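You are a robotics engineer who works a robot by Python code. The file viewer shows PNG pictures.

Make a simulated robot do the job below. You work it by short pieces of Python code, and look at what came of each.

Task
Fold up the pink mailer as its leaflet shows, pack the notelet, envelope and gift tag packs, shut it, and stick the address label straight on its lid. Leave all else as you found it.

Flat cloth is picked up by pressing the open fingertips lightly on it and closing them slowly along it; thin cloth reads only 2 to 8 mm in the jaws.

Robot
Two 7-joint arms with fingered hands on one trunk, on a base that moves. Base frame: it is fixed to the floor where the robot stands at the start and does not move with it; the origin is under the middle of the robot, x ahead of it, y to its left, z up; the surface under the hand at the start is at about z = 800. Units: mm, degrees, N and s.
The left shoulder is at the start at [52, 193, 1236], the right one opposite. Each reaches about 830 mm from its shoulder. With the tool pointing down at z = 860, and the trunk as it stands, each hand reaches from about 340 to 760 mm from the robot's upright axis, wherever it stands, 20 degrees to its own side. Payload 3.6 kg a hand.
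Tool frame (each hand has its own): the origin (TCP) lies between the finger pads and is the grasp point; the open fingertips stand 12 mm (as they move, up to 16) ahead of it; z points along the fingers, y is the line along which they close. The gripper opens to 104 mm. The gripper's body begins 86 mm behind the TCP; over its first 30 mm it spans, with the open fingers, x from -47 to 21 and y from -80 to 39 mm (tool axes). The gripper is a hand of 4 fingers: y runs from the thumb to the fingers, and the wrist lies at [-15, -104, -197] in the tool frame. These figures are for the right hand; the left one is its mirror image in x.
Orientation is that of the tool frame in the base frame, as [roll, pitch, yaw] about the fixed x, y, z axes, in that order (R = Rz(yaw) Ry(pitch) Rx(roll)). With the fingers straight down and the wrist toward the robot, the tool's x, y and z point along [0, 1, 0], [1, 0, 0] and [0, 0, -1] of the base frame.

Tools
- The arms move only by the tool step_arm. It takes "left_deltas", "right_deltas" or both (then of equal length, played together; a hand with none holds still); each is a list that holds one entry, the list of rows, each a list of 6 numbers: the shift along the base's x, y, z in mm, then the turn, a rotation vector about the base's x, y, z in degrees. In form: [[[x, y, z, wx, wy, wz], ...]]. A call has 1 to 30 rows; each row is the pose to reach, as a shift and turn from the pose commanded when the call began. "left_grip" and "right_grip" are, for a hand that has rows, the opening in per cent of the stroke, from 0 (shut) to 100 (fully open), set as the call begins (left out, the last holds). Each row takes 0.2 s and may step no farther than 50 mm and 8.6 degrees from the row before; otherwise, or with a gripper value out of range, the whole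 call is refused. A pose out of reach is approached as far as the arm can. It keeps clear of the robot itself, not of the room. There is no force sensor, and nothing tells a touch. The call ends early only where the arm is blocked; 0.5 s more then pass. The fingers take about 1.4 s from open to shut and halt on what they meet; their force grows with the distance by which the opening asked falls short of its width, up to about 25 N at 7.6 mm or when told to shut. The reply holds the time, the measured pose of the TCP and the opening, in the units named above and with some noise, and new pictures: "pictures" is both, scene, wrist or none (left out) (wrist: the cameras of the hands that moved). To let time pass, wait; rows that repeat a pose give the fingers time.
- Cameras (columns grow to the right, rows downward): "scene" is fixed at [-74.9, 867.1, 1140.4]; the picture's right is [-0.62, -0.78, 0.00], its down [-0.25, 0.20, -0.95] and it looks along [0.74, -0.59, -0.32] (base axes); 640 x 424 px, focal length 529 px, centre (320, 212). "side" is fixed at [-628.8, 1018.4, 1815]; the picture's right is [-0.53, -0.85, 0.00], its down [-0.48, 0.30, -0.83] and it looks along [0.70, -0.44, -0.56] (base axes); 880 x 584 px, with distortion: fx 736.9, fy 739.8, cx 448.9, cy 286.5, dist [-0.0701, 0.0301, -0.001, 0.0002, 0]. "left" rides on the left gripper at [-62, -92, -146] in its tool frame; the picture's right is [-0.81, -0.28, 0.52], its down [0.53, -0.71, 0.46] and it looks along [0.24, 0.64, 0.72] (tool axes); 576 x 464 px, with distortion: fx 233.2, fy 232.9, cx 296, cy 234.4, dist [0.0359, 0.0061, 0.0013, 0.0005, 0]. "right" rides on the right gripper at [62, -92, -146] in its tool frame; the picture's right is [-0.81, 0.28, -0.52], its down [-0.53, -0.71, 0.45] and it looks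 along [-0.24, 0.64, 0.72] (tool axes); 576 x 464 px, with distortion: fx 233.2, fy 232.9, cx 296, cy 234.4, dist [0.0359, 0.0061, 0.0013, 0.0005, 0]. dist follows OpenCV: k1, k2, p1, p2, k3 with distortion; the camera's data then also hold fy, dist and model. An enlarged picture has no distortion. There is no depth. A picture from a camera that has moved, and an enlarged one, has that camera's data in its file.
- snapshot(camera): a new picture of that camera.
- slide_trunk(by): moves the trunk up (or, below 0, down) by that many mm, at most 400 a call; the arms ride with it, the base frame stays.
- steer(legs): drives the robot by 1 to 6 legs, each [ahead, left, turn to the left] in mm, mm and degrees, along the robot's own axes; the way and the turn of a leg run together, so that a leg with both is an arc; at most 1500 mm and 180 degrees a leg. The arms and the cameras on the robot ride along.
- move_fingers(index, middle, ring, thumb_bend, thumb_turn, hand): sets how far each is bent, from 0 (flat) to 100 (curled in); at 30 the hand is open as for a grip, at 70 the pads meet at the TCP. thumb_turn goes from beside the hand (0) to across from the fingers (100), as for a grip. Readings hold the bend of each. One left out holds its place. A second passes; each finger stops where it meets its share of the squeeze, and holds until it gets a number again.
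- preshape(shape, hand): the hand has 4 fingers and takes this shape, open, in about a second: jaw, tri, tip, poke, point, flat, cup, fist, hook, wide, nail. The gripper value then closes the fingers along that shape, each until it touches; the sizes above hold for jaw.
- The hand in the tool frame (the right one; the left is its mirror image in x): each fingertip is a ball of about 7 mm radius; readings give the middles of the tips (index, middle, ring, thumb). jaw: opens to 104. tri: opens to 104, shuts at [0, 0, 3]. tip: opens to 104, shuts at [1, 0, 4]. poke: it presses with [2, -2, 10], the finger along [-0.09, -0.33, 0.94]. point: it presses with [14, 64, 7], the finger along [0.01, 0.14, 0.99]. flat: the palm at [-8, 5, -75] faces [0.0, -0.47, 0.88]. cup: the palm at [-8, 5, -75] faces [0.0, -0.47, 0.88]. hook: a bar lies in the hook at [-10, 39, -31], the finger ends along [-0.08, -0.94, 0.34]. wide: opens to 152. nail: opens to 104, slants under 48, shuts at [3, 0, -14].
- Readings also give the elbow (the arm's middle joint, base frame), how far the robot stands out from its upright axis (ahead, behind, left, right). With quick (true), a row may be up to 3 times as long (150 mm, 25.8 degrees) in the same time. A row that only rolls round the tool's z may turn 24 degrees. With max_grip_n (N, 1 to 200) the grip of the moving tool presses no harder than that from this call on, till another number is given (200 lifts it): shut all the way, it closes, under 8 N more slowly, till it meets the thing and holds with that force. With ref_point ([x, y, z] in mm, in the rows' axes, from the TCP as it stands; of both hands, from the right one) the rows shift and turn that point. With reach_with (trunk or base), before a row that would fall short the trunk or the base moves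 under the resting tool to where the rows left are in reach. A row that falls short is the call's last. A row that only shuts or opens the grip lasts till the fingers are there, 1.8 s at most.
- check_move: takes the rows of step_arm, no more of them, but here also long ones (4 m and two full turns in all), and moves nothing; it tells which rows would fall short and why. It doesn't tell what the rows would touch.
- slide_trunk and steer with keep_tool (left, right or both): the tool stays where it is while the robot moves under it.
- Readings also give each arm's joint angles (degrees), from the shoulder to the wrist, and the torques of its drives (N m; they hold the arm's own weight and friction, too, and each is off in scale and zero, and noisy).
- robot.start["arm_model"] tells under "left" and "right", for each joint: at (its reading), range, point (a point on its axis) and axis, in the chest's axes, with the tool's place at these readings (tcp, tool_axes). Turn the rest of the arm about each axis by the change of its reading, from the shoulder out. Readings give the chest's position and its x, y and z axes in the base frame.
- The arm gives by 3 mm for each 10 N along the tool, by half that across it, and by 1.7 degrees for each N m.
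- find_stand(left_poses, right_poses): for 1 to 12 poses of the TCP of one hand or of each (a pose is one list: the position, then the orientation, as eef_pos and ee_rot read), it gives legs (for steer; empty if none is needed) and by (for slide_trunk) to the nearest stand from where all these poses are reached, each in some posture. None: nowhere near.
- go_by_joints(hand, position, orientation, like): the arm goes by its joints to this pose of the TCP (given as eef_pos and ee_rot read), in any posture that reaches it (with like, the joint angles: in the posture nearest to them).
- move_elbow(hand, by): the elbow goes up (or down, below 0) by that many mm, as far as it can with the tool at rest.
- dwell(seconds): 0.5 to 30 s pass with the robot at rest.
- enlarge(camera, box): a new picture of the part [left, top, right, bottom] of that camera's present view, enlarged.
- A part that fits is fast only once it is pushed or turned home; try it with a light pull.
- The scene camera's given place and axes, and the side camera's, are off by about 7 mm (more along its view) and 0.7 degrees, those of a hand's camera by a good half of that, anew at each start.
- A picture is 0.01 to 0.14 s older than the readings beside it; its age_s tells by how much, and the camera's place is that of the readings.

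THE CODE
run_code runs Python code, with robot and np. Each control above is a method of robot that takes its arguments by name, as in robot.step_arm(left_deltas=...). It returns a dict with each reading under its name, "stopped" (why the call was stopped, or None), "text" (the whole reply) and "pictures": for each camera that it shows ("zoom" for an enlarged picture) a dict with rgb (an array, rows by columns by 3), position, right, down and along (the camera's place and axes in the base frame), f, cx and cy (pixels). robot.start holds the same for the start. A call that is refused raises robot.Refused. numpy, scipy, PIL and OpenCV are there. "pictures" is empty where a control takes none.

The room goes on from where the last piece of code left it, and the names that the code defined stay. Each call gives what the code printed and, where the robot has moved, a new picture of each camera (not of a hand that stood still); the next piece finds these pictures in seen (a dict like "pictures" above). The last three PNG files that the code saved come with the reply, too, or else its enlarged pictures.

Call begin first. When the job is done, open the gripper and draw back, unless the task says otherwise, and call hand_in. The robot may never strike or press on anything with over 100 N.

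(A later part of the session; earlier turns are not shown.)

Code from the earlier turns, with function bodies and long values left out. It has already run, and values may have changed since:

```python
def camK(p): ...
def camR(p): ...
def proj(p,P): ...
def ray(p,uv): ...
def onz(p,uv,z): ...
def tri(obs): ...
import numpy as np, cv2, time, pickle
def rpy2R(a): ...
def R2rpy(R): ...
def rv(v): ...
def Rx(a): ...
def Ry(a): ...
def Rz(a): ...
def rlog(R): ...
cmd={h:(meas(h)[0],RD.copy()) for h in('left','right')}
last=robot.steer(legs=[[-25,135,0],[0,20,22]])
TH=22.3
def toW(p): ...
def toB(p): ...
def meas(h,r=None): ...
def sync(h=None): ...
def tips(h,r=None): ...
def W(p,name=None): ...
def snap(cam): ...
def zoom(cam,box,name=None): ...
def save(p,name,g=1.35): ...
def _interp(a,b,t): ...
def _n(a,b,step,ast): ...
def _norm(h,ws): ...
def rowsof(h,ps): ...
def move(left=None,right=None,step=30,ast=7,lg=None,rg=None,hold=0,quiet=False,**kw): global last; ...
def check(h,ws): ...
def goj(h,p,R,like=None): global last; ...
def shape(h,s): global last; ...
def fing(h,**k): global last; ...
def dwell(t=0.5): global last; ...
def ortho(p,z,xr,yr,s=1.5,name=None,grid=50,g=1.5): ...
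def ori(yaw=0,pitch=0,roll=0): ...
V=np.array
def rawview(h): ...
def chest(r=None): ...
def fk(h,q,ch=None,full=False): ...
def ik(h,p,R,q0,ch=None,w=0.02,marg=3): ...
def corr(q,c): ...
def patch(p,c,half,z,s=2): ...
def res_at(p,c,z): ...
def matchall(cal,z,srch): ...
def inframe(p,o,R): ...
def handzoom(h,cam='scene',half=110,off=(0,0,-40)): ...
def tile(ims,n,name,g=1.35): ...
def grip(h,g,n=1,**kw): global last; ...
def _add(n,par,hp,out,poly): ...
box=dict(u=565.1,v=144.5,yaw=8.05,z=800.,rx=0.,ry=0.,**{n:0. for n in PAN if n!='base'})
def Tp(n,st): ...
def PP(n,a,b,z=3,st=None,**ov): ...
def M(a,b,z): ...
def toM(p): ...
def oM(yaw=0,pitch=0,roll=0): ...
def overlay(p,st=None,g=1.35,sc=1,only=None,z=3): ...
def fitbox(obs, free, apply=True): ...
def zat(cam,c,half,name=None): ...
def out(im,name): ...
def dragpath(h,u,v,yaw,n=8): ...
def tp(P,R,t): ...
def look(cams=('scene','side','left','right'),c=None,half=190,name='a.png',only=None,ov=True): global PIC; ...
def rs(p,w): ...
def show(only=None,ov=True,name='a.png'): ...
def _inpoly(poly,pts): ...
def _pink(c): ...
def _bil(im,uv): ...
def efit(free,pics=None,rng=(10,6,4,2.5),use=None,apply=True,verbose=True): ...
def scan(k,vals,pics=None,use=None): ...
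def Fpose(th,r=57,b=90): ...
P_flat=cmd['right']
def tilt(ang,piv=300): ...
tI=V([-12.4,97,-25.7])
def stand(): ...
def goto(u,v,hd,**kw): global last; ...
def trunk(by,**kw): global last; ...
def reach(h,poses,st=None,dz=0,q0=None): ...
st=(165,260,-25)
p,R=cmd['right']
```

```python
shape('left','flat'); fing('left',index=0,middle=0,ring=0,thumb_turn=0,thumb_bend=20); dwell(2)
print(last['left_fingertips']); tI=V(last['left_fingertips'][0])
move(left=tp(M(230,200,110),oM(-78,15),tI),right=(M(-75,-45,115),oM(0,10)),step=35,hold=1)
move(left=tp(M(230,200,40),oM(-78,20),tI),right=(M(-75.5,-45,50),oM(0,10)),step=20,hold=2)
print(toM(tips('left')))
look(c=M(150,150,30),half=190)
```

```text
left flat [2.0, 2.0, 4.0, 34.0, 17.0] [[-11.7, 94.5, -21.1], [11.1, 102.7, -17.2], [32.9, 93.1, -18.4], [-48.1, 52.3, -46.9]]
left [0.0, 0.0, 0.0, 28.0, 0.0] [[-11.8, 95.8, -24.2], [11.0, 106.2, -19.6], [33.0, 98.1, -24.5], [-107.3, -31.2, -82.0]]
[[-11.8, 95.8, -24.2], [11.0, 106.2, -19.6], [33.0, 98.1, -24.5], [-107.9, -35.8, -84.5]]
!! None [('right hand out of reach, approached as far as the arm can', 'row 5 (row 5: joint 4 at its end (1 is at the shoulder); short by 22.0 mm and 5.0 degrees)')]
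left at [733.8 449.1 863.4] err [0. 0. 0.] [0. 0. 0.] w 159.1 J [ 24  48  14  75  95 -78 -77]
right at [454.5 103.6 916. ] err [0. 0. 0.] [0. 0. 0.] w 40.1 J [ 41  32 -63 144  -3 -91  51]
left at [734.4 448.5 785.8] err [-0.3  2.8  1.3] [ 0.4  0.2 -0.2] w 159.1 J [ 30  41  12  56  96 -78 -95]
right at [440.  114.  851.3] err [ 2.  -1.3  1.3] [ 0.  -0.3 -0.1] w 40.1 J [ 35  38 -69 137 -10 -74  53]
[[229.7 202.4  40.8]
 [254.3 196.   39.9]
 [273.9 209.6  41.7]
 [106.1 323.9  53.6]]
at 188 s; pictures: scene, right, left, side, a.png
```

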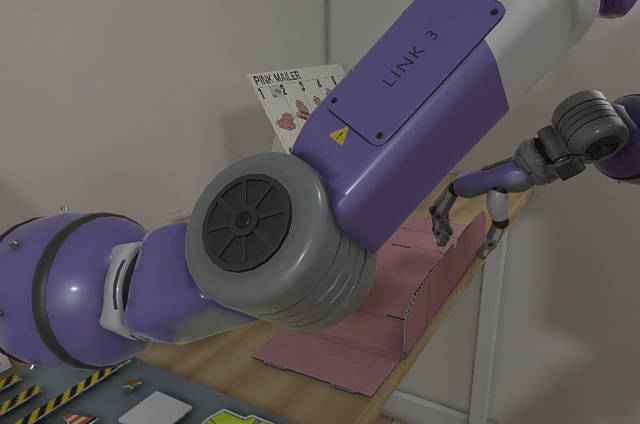

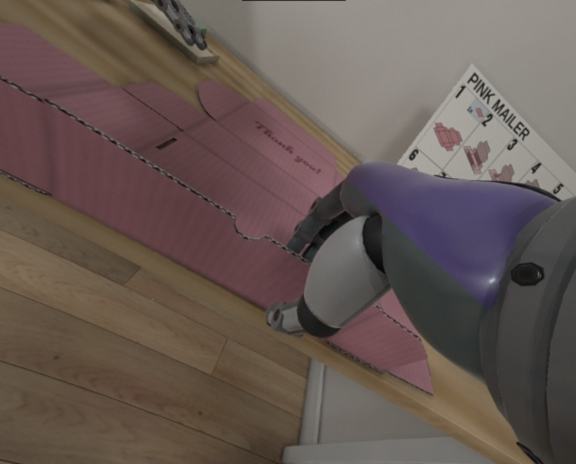

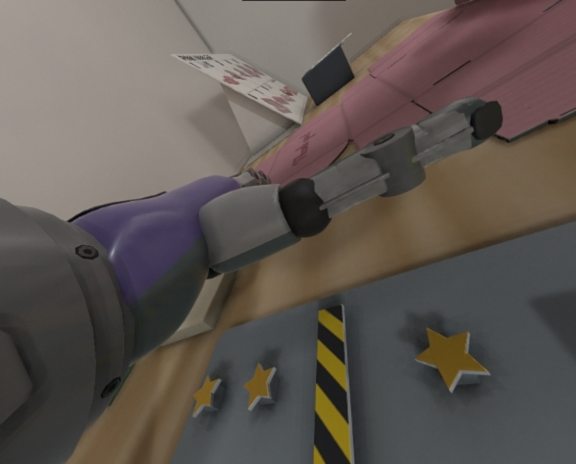

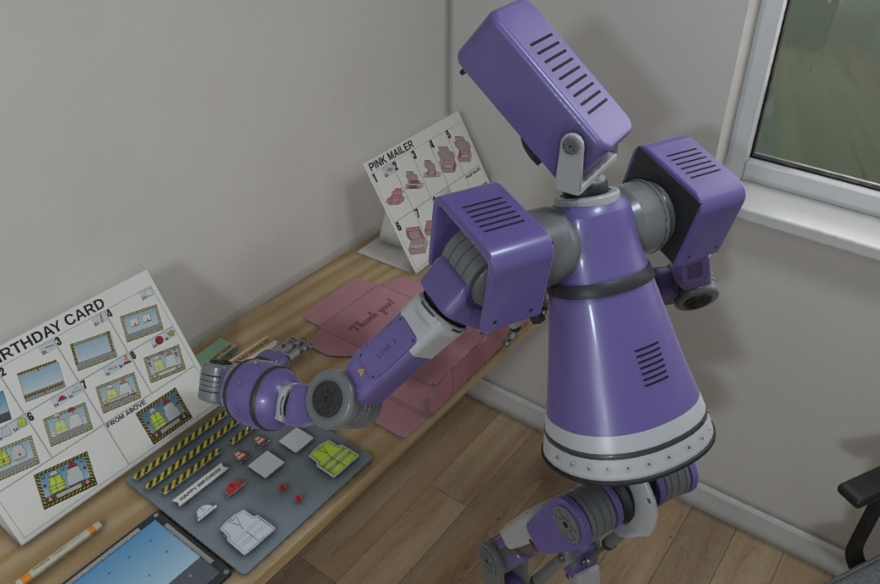

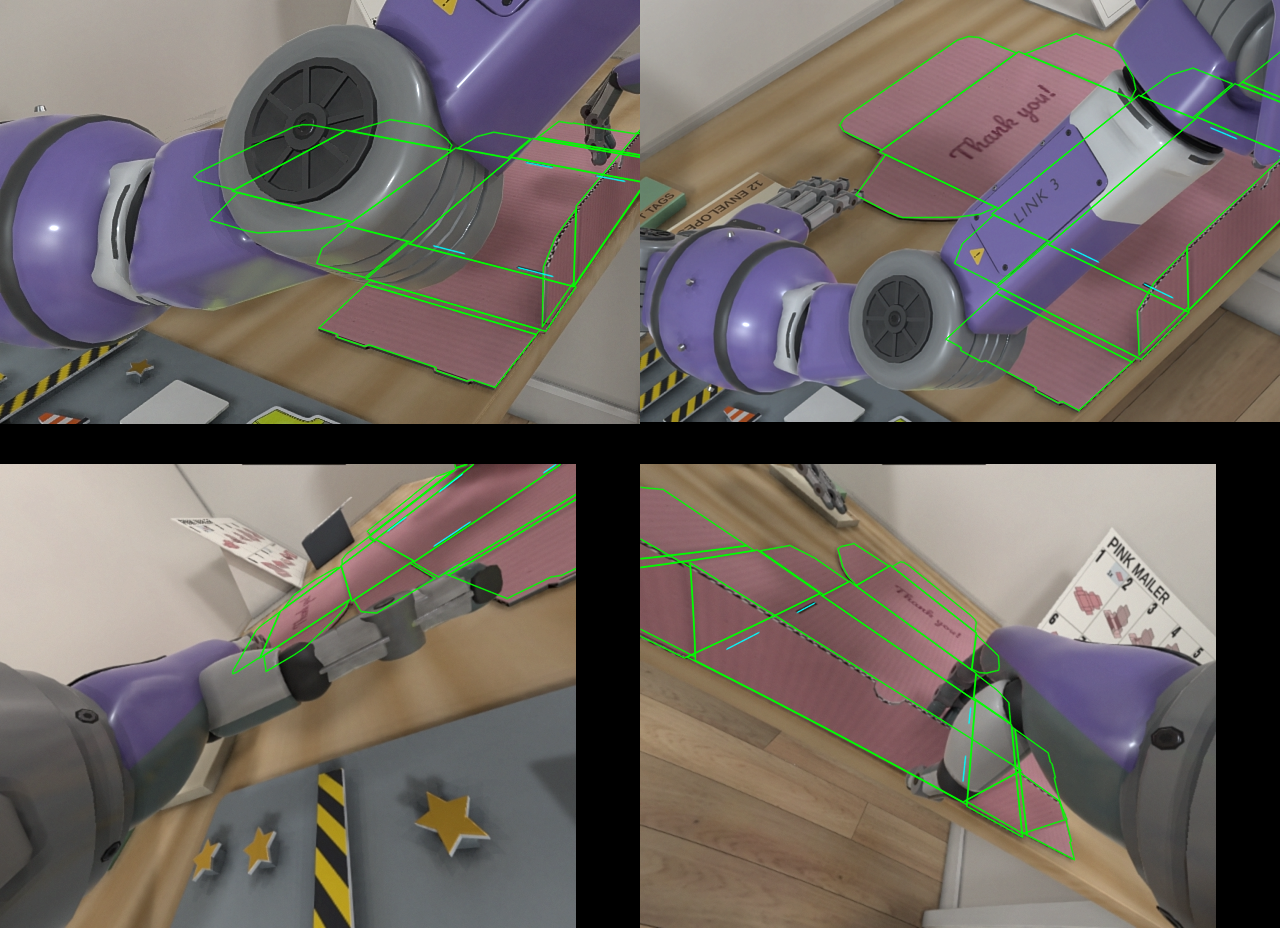

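```python
move(left=tp(M(215,205,45),oM(-85,18),tI))
keep=dict(cmd)
goto(*stand()[:2],-36,keep_tool='both')
print(cmd['left'][0]-keep['left'][0],cmd['right'][0]-keep['right'][0])
move(left=keep['left'],right=(M(-75.5,-45,50),oM(0,8)),hold=1)
grip('right',0,max_grip_n=15)
P_flat=cmd['right']
def tilt(ang,piv=330,rot=0.6):
    p,R=P_flat; c=M(piv,0,0); ax=Rz(box['yaw'])@V([0,ang,0.]); return (c+rv(ax)@(p-c),rv(ax*rot)@R)
move(right=[tilt(a) for a in(2,4,6,8,10,12,13.5)],hold=2)
flatbox=dict(box)
look(c=M(150,100,30),half=190,ov=False)
```

```text
left at [728.9 454.4 793.2] err [-0.6  1.8  0.8] [ 0.6 -0.  -0.1] w 159.1 J [ 34  43   8  53  95 -83 -98]
stand [159.9 256.7 -36.2] None []
[ 0.9  0.8 -1. ] [ 1.4 -3.   1.1]
left at [729.3 452.5 792.4] err [-0.2 -0.1  0. ] [ 0.4 -0.1 -0.1] w 159.1 J [ 14  46  25  58 102 -82 -99]
right at [437.5 116.7 849.6] err [-0.4  1.4 -0.4] [ 0.  -0.2 -0.3] w 40.1 J [ 40  29 -72 131  -3 -74  44]
right grip 0 w 0.0 [70.0, 71.0, 71.0, 68.0, 100.0] [[6.1, 3.2, 3.7], [-11.3, 4.1, 2.8], [-28.6, 3.6, 2.0], [0.2, -10.6, 2.7]]
right at [459.6 114.8 942.7] err [-1.2 -0.7 -0.6] [-0.2  0.1  0. ] w 0.0 J [  54   16  -63  135   18 -101   41]
at 195 s; pictures: scene, right, left, side, a.png
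```

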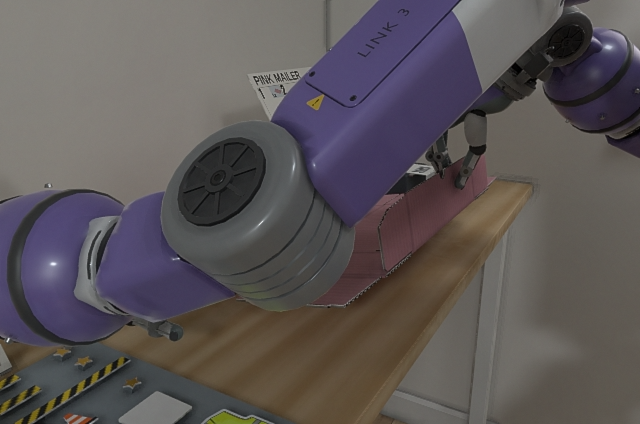

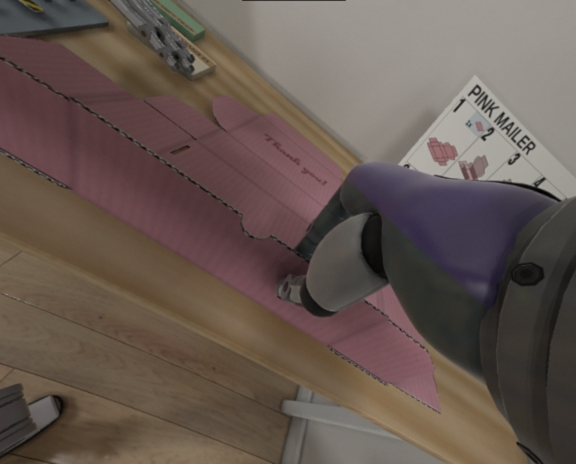

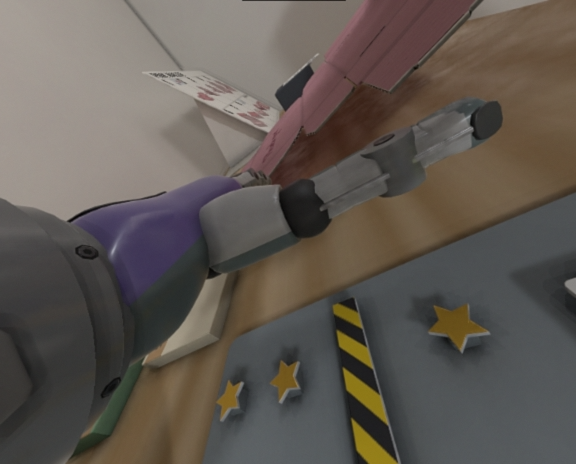

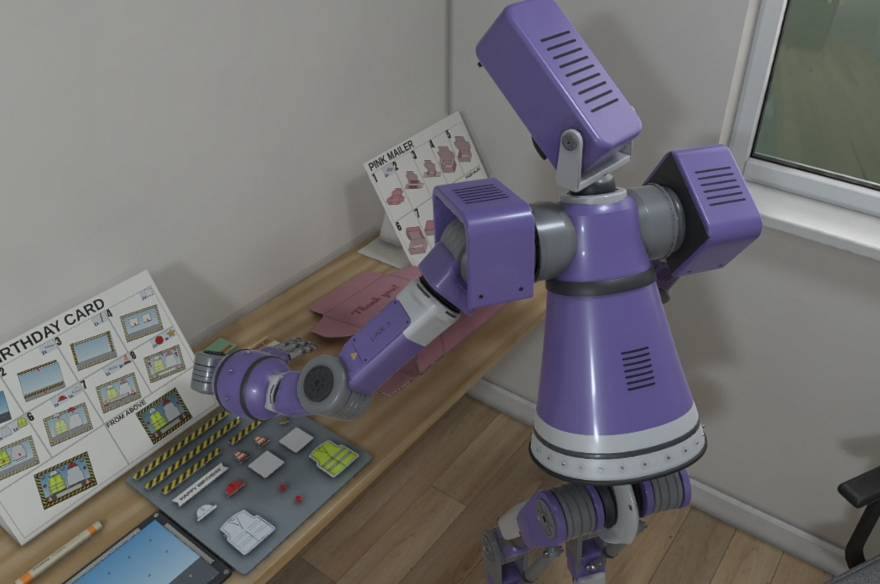

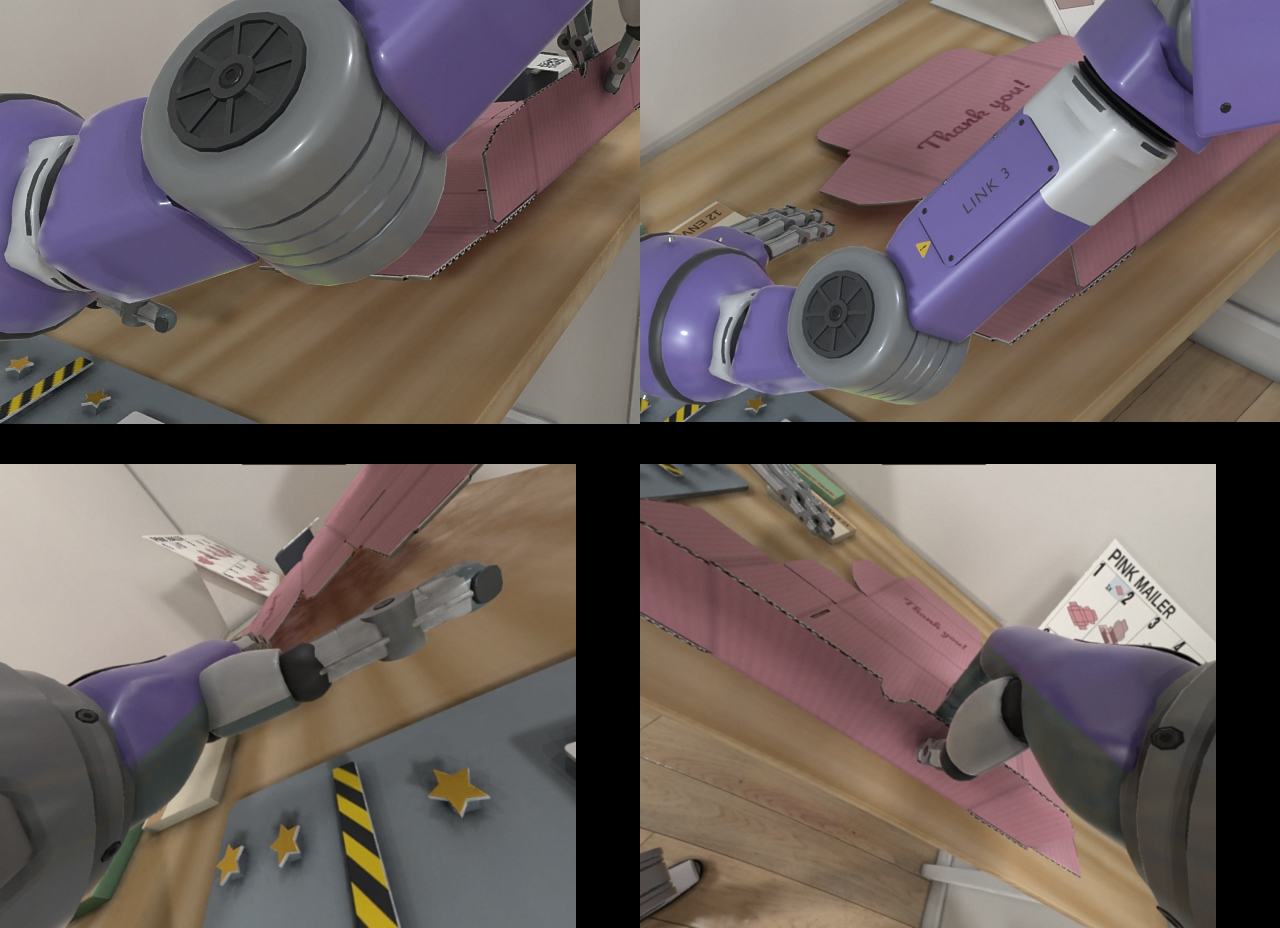

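```python
box.update(ry=13,z=875,u=520,yaw=-3)
fitbox([(PIC['side'],('WL',268,168),(180,190)),(PIC['side'],('Tuck',296,102.5),(210,152)),(PIC['side'],('IL',-71,265),(368,342)),(PIC['right'],('IR',-71,-265),(440,412)),(PIC['scene'],('IL',-71,265),(431,277)),(PIC['left'],('IL',71,265),(388,92))],['u','v','z','yaw','rx','ry'])
efit(['u','v','z','yaw','rx','ry','F','B','Lid','SL','IL','SR'])
show()
cur=dict(box); pts={k:PP(*k,z=0) for k in[('WL',170,138),('WL',210,167),('WL',268,168),('Lid',215,106),('Lid',260,106),('BL',129,187),('IL',71,265)]}
for k,v in pts.items(): print(k,v)
print(tips('left'))
```

```text
{'u': 527.1, 'v': 152.5, 'z': 875.6, 'yaw': -3.3, 'rx': -0.8, 'ry': 12.6} res [ 0.1 -0.   1.8 -1.1  1.3 -0.4 -0.3 -1.1 -2.9 -0.1  1.9 -0.1]
{'u': 526.9, 'v': 153.1, 'z': 877.1, 'yaw': -3.3, 'rx': -0.9, 'ry': 12.9, 'F': 87.8, 'B': 0.2, 'Lid': 0.4, 'SL': -0.8, 'IL': 1.5, 'SR': -0.9} {'base': '25/27', 'F': '37/46', 'FL': '48/50', 'SL': '27/37', 'TL': '3/3', 'IL': '45/47', 'BR': '10/12', 'SR': '16/16', 'TR': '1/1', 'IR': '9/15', 'Lid': '2/4', 'Tuck': '61/81', 'WL': '28/56', 'WR': '10/11', 'B': '1/2', 'BL': '37/39', 'FR': '20/21'}
('WL', 170, 138) [699.9 281.4 837.6]
('WL', 210, 167) [740.5 308.1 828.7]
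('WL', 268, 168) [797.1 305.8 816.5]
('Lid', 215, 106) [742.1 246.9 828.6]
('Lid', 260, 106) [786.  244.4 819.1]
('BL', 129, 187) [662.5 332.6 845.7]
('IL', 71, 265) [610.1 413.7 856.9]
[[725.3 367.7 844.6]
 [749.1 358.6 843.4]
 [770.1 369.9 845.6]
 [615.8 501.5 861.8]]
at 195 s; pictures: a.png
```

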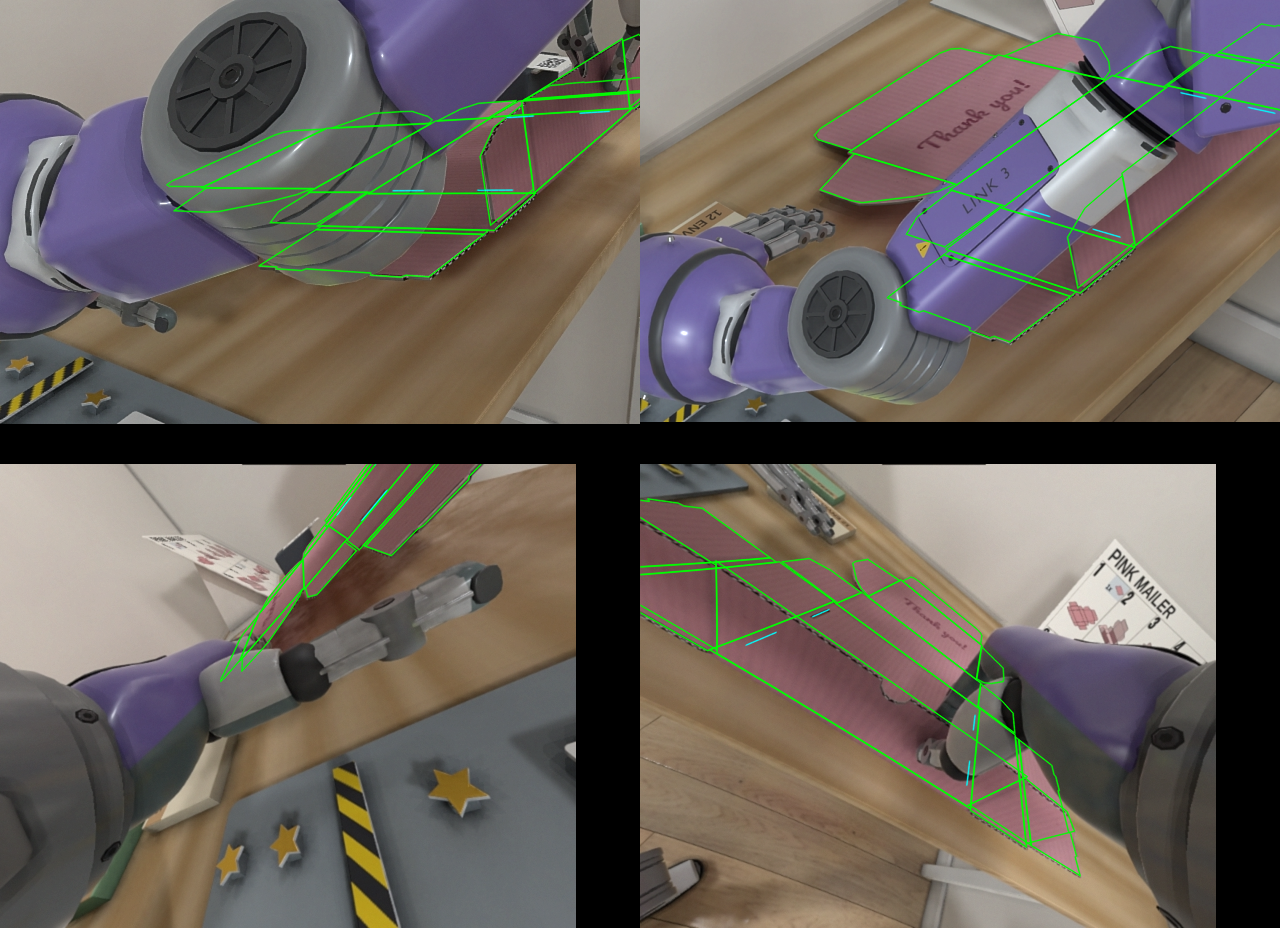

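```python
Rl=ori(-88,20)
move(left=tp(V([728,330,822]),Rl,tI),step=15,hold=1)
move(left=tp(V([728,322,812.5]),Rl,tI),step=8,hold=2); print(tips('left'))
move(left=tp(V([728,272,812.5]),ori(-88,22),tI),step=10,hold=2); print(tips('left'))
move(right=[tilt(a) for a in(12,10,8,6,4,2,0.3)],hold=2)
grip('right',45)
box.update(flatbox); box.update(yaw=-3,v=153,u=517,z=806,ry=-3,rx=2)
look(c=M(120,60,30),half=190,ov=False)
```

```text
left at [735.6 410.1 766.8] err [-1.3 -2.   0.3] [ 0.2  0.1 -0.1] w 159.1 J [  24   43   18   50   99  -83 -104]
left at [736.4 404.  757.9] err [-0.6 -0.1  0.9] [ 0.2  0.  -0. ] w 159.1 J [  25   42   17   48   99  -82 -105]
[[727.4 321.7 813.1]
 [750.6 311.2 812.3]
 [772.3 321.2 814.2]
 [626.4 462.5 825.3]]
left at [738.4 352.5 753.6] err [ 1.4  0.4 -0.6] [-0.   0.1  0.1] w 159.1 J [  27   38   15   52   97  -79 -102]
[[729.6 272.3 811.9]
 [751.8 262.5 811.7]
 [773.7 269.9 816.6]
 [628.3 413.3 818.7]]
right at [438.3 115.4 853.1] err [0.1 0.1 0.9] [ 0.1  0.1 -0.1] w 0.0 J [ 40  28 -71 132  -2 -75  43]
right grip 45 w 46.0 [52.0, 52.0, 52.0, 54.0, 100.0] [[6.3, 29.7, 3.8], [-10.5, 30.8, 3.5], [-27.9, 31.3, -0.3], [0.4, -31.8, 3.3]]
at 203 s; pictures: scene, right, left, side, a.png
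```

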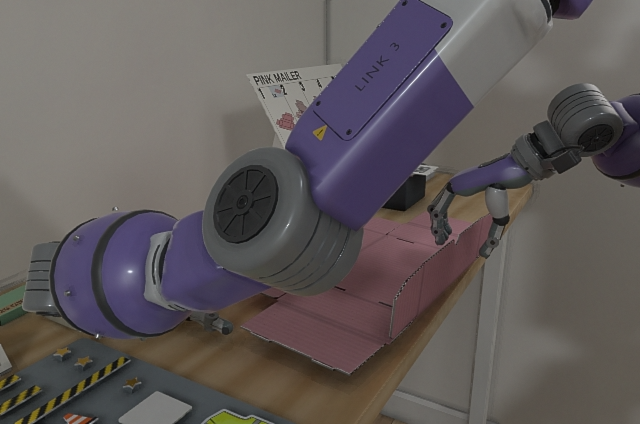

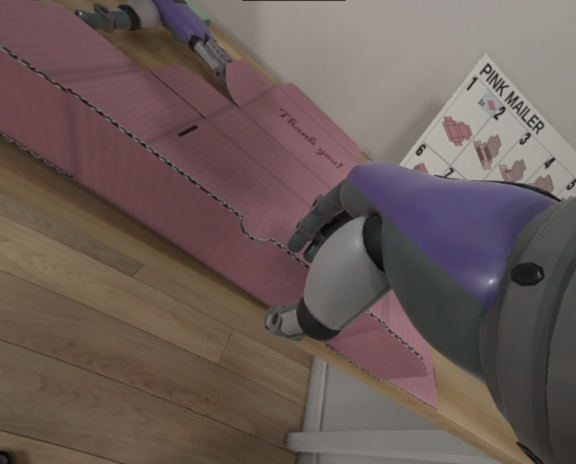

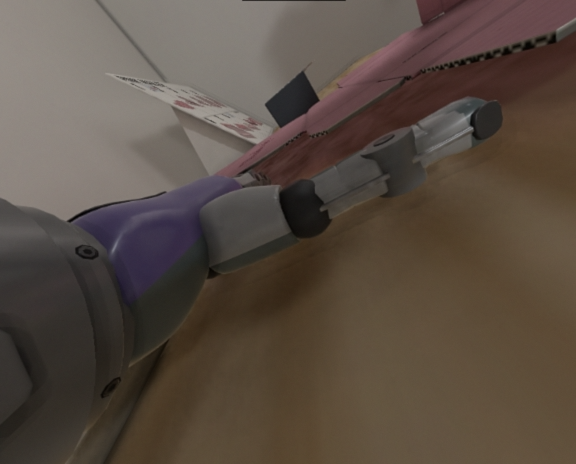

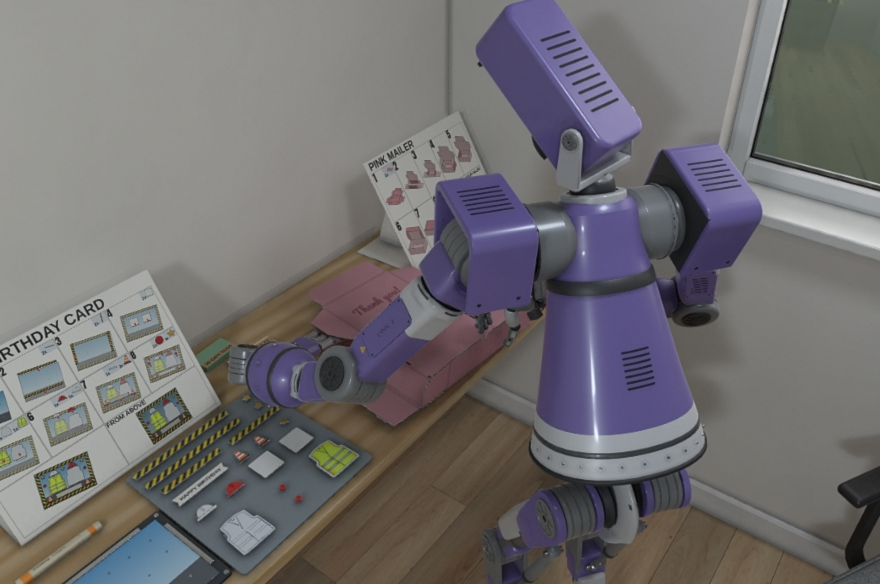

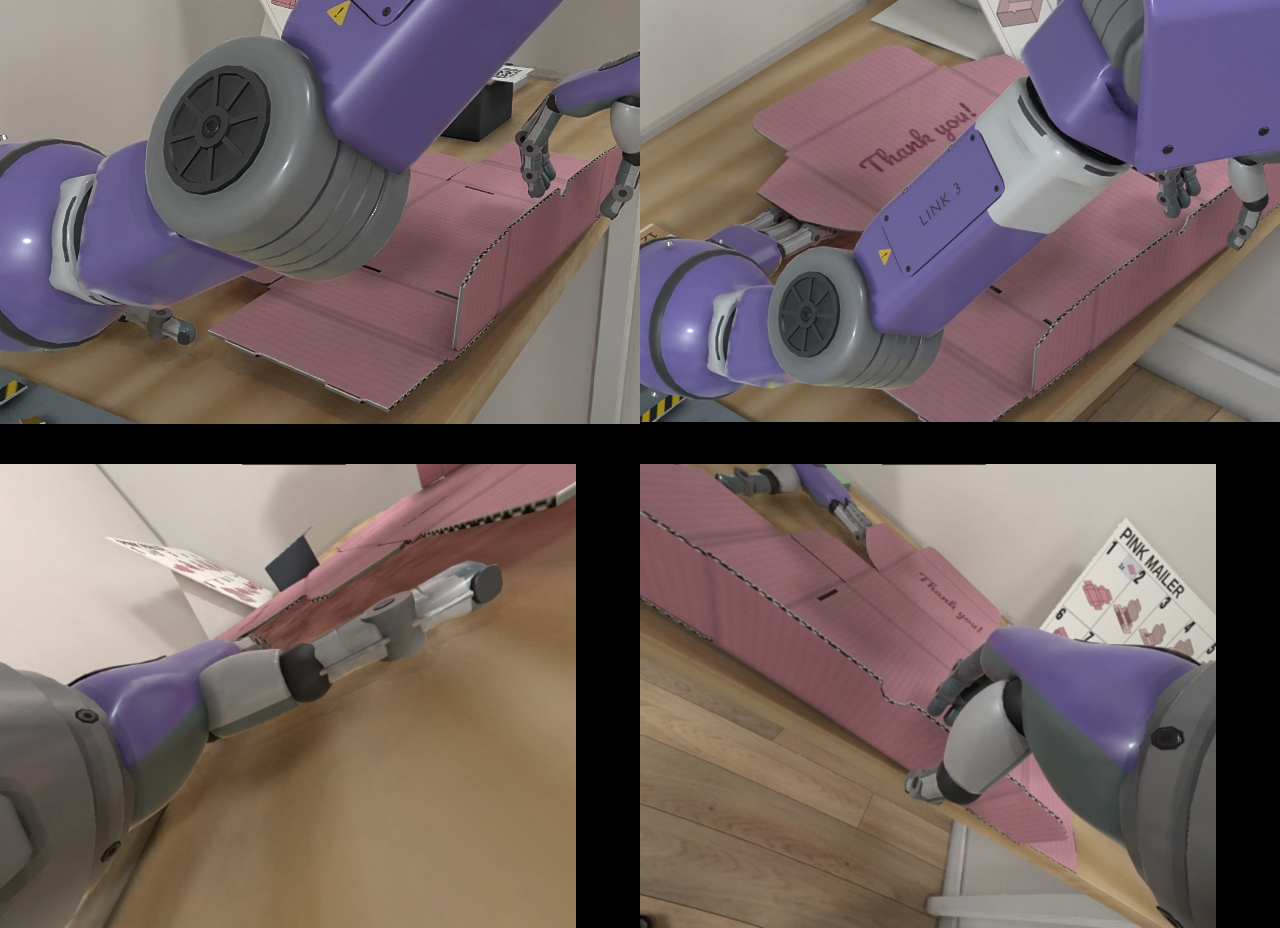

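```python
box.update(u=515,v=155,yaw=-2,z=815,ry=-3,rx=3)
fitbox([(PIC['side'],('WL',268,168),(118,194)),(PIC['side'],('Tuck',296,102.5),(147,152)),(PIC['scene'],('IL',-71,265),(388,408)),(PIC['right'],('IR',-71,-265),(436,408)),(PIC['scene'],('IL',71,265),(209,332))],['u','v','z','yaw','rx','ry'])
efit(['u','v','z','yaw','rx','ry','F','B','Lid','SL','IL','SR'])
p,R=cmd['right']
move(right=[(p+[25,0,70],R),(M(-10,-15,125),oM(45)),(M(5,-15,110),oM(78))],rg=100,hold=1)
move(right=(M(5,-15,45),oM(78)),step=25)
move(right=(M(5,-15,6),oM(78)),step=6,hold=2)
box.update(z=800,rx=0,ry=0,B=8,Lid=3,WL=4)
look(c=M(120,60,30),half=190)
efit(['u','v','yaw','F'],use=['base','SL','IL','SR','IR','F','FL','FR']);efit(['B','Lid','WL']);show()
```

```text
{'u': 518.1, 'v': 155.3, 'z': 812.9, 'yaw': -3.6, 'rx': 1.7, 'ry': -3.6} res [-0.6  1.9  2.6 -0.5  0.3  1.2  0.2 -0.9 -0.7 -2.4]
{'u': 516.6, 'v': 156.3, 'z': 810.2, 'yaw': -3.8, 'rx': 2.4, 'ry': -3.4, 'F': 92.1, 'B': 0.9, 'Lid': 0.0, 'SL': 0.1, 'IL': 0.4, 'SR': 3.1} {'base': '64/69', 'F': '55/68', 'FL': '45/58', 'BL': '26/28', 'SL': '21/26', 'TL': '4/4', 'IL': '50/51', 'FR': '27/38', 'BR': '15/15', 'SR': '17/18', 'TR': '1/1', 'IR': '26/26', 'Lid': '2/3', 'Tuck': '78/83', 'WL': '11/22', 'WR': '7/12'}
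right at [519.7 141.1 910.8] err [-0.9  0.1  0.8] [ 0.1 -0.   0.1] w 97.5 J [ 73  13 -68  98  76 -74 -38]
right at [519.5 140.9 843.2] err [-1.1 -0.1 -1.8] [0.1 0.1 0.1] w 97.5 J [ 68  13 -71  91  73 -69 -46]
right at [521.7 142.  812.7] err [1.  1.  6.7] [ 1.1 -0.9 -0.1] w 96.4 J [ 65  12 -71  86  73 -65 -51]
{'u': 508.5, 'v': 142.7, 'yaw': -4.6, 'F': 91.5} {'base': '75/86', 'F': '48/58', 'FL': '42/51', 'SL': '28/34', 'IL': '39/55', 'FR': '15/19', 'SR': '11/11'}
{'B': 6.6, 'Lid': 2.0, 'WL': 10.0} {'base': '75/86', 'F': '39/49', 'FL': '41/50', 'BL': '34/39', 'SL': '28/34', 'TL': '5/6', 'IL': '41/56', 'FR': '19/20', 'BR': '5/6', 'SR': '11/11', 'Lid': '0/2', 'Tuck': '40/40', 'WL': '10/20', 'WR': '4/8'}
at 211 s; pictures: scene, right, side, a.png
```

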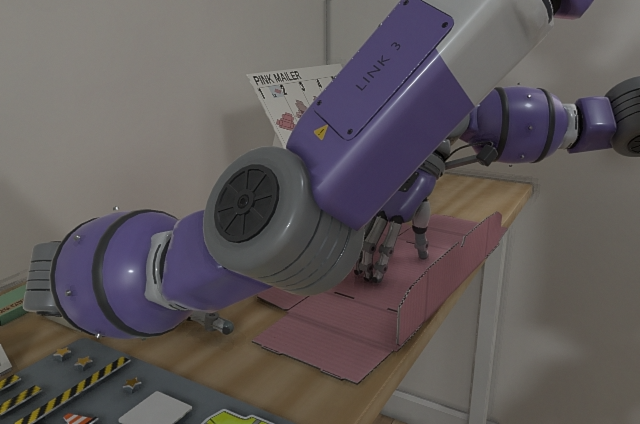

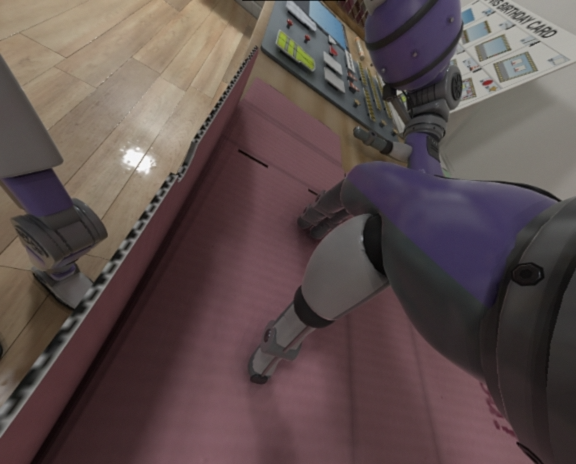

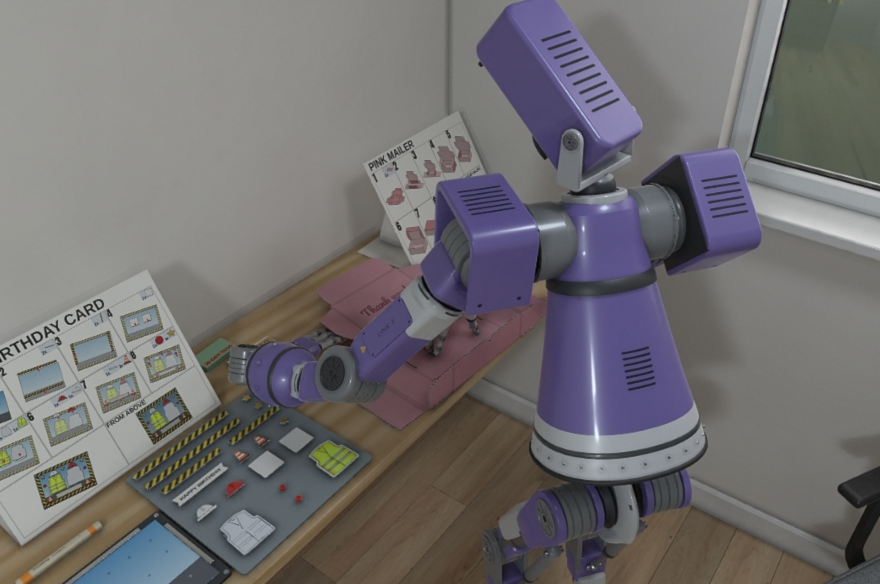

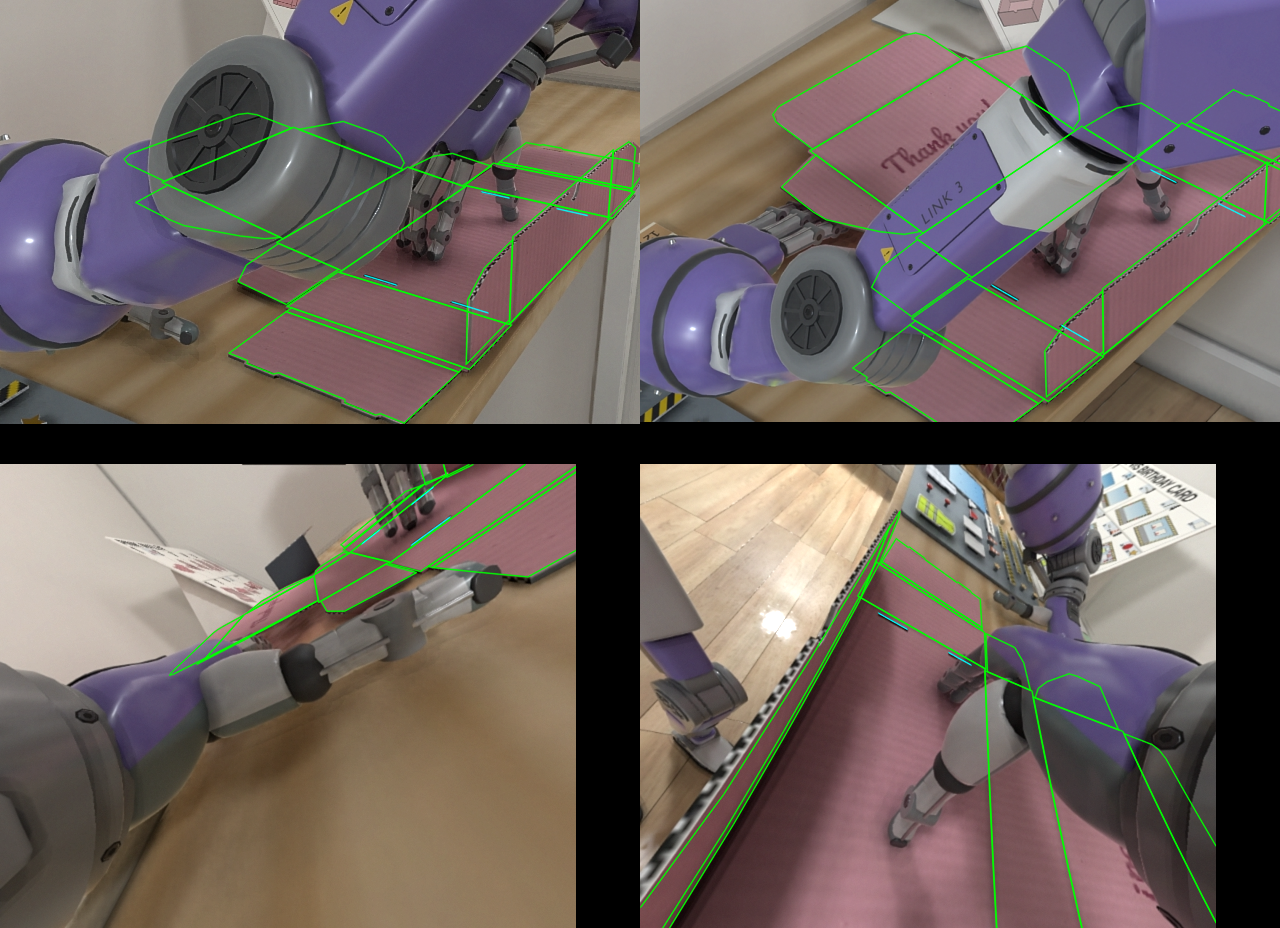

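```python
def Bpose(phi,r,b,yaw,pitch,d=10):
    return tp(PP('B',76.5+r,b,1.5-d,B=phi),oM(yaw,pitch),tI)
print(toM(tips('left')))
ws=[Bpose(15,132,135,-84,24),Bpose(22,130,112,-84,27),Bpose(30,128,100,-85,28)]
move(left=ws,step=12,hold=1)
look(c=M(120,60,60),half=190,name='b.png',ov=False)
move(left=[Bpose(p,126-(p-30)*.3,100,-85-(p-30)*.12,28) for p in range(36,77,5)],step=14,hold=2)
box.update(B=70,Lid=12,WL=5)
look(c=M(60,40,100),half=200)
```

```text
[[209.7 146.5  11.7]
 [233.9 139.   10.5]
 [255.  150.1  11.4]
 [ 97.1 278.9  19. ]]
left at [719.5 297.8 789.7] err [-0.2 -2.4 -0.8] [0.  0.  0.2] w 157.9 J [ 22  35  17  66  99 -78 -95]
left at [646.6 304.7 841.9] err [-1.4 -0.3  0.3] [-0.1  0.2  0.2] w 161.8 J [  7  36  23  90 103 -78 -84]
at 216 s; pictures: scene, right, left, side, b.png, a.png
```

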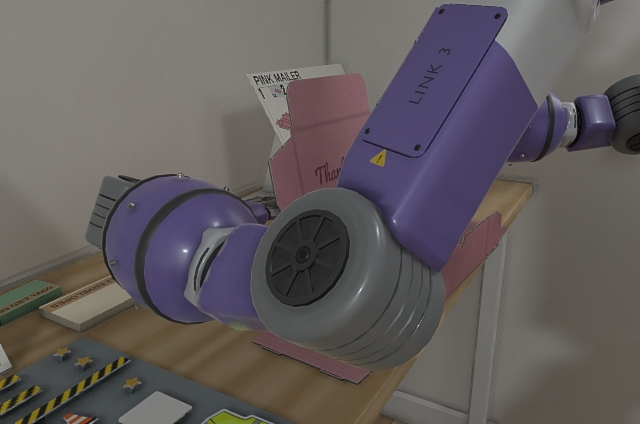

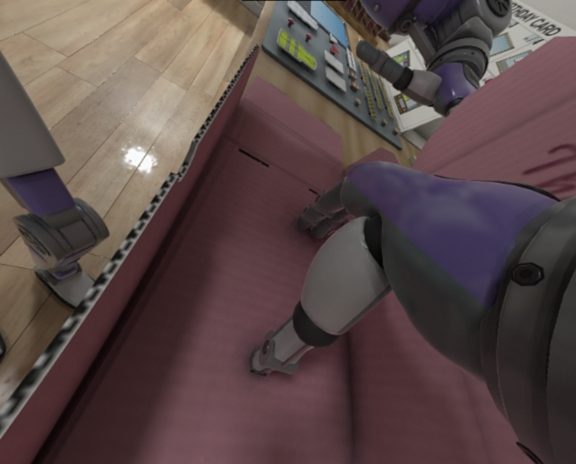

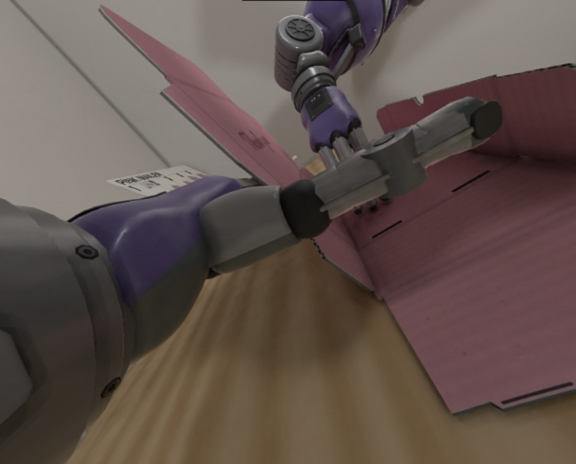

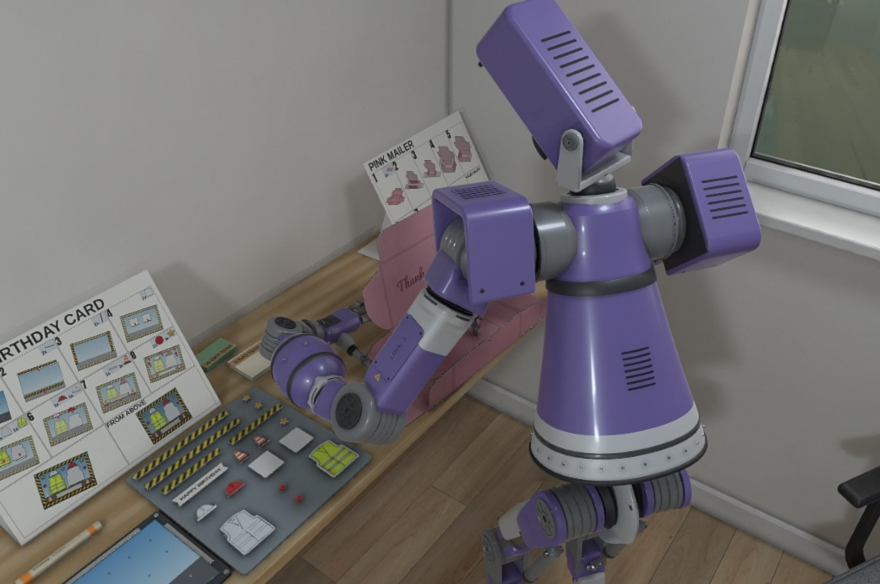

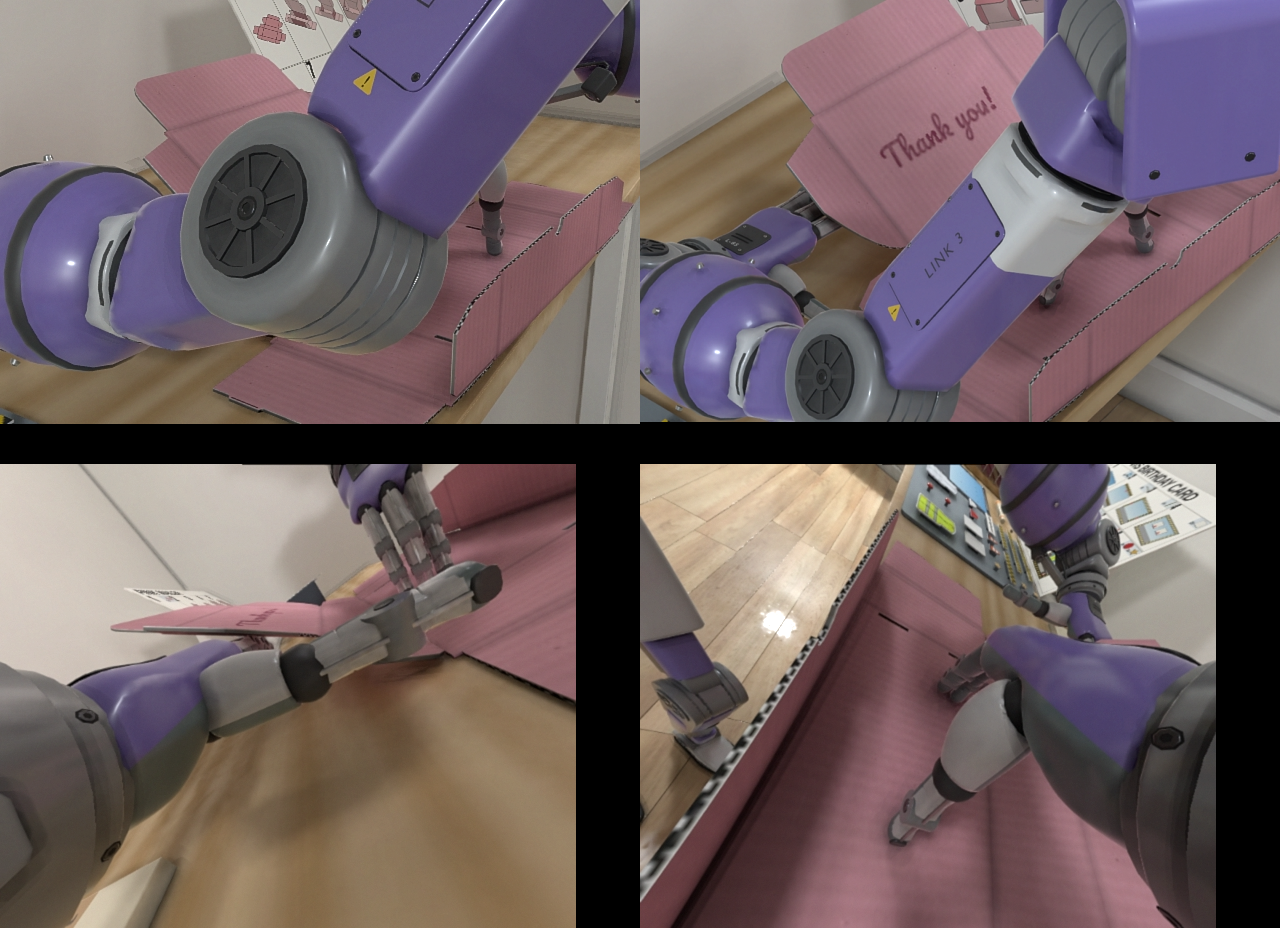

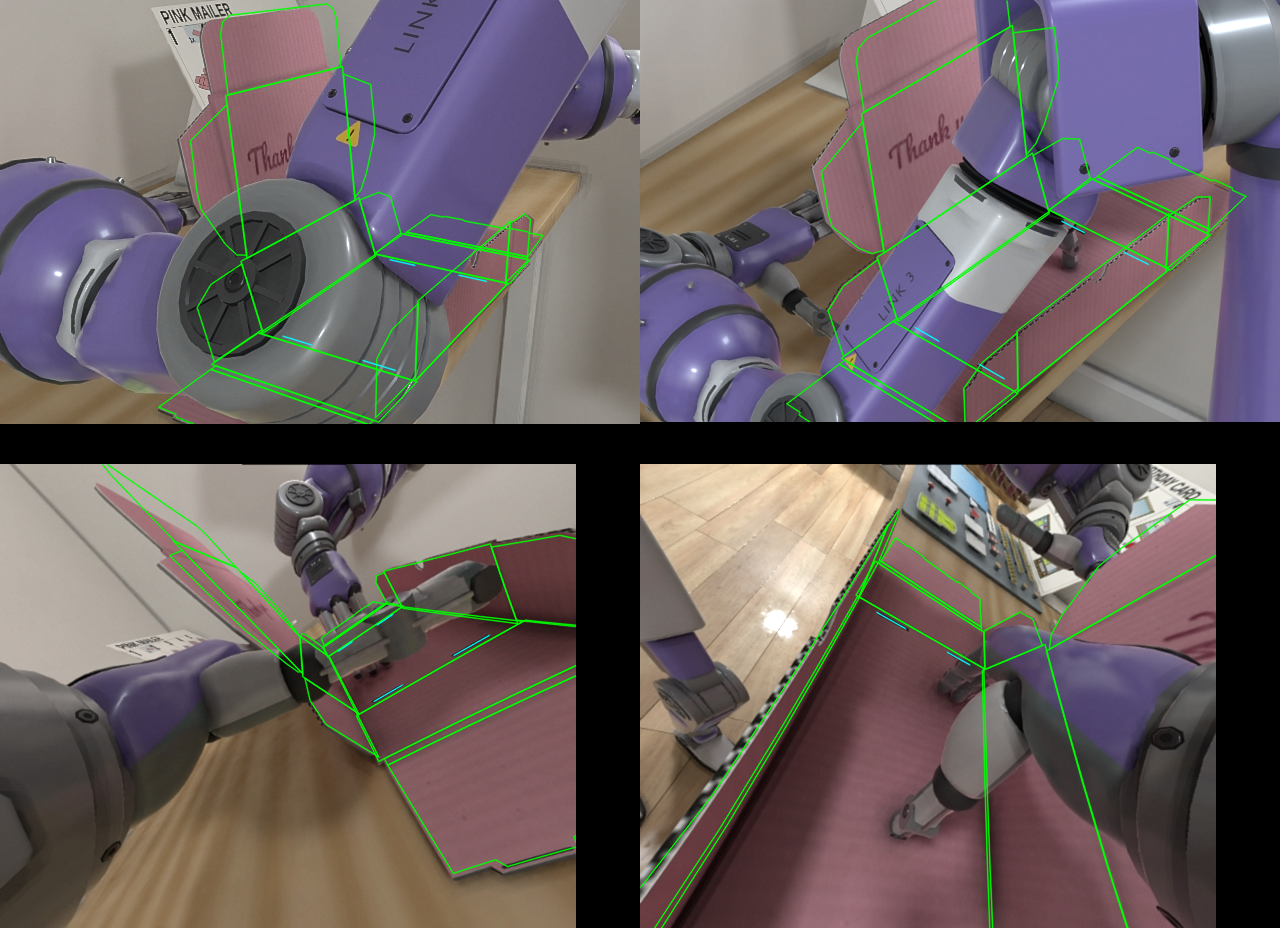

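```python
box.update(Lid=6); efit(['B','Lid','WL','u','v','yaw']); print(toM(tips('left')))
move(left=[Bpose(p,110,100,-90,28) for p in(65,55,45,35,28)],step=20,hold=2)
move(left=Bpose(35,120,200,-90,25,d=20),step=25)
p,R=cmd['right']; move(right=[(p+[0,0,30],R),(M(-10,-70,130),oM(78,5))],step=30,hold=1)
box.update(B=42,Lid=0,WL=0)
look(c=M(60,40,80),half=200)
scan('B',range(30,60,5),use=['B','BL','BR']); efit(['u','v','yaw','F','B','Lid','WL','WR','Tuck']); show()
```

```text
{'B': 68.8, 'Lid': 6.9, 'WL': 7.0, 'u': 508.0, 'v': 142.9, 'yaw': -5.1} {'F': '43/60', 'Lid': '1/2', 'Tuck': '50/52', 'IL': '36/40', 'WL': '29/38', 'FR': '44/52', 'SR': '6/9', 'IR': '0/6', 'base': '59/61', 'B': '1/1', 'FL': '9/14', 'BL': '29/36', 'SL': '16/18', 'TL': '3/3'}
[[122.1 102.5 101.2]
 [134.9  88.9 109.6]
 [157.5  98.2 108.3]
 [ 15.9 244.7 100. ]]
left at [712.8 297.3 777.4] err [ 0.1 -1.4 -0.6] [ 0. -0. -0.] w 158.8 J [  27   36   13   59  100  -82 -101]
left at [729.1 400.5 790.5] err [-0.7 -0.4 -1. ] [-0.2 -0.1 -0.1] w 158.8 J [  28   45   16   45  102  -91 -109]
right at [489.9  74.3 929.2] err [-1.9  0.2 -0.8] [ 0.  -0.   0.2] w 101.4 J [ 71  26 -61 104  86 -74 -45]
B [(37, 42.0), (37, 41.7), (35, 42.3), (35, 41.3)]
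{'u': 508.6, 'v': 143.8, 'yaw': -4.8, 'F': 91.0, 'B': 45.2, 'Lid': -2.5, 'WL': -0.4, 'WR': 2.0, 'Tuck': -6.0} {'base': '121/132', 'F': '67/73', 'B': '1/2', 'FL': '30/44', 'BL': '26/30', 'SL': '31/38', 'TL': '4/4', 'IL': '42/47', 'FR': '43/60', 'BR': '20/26', 'SR': '18/29', 'IR': '4/7', 'WR': '16/20', 'Lid': '1/1', 'Tuck': '21/22', 'WL': '11/17', 'TR': '1/1'}
at 224 s; pictures: scene, right, left, side, a.png
```

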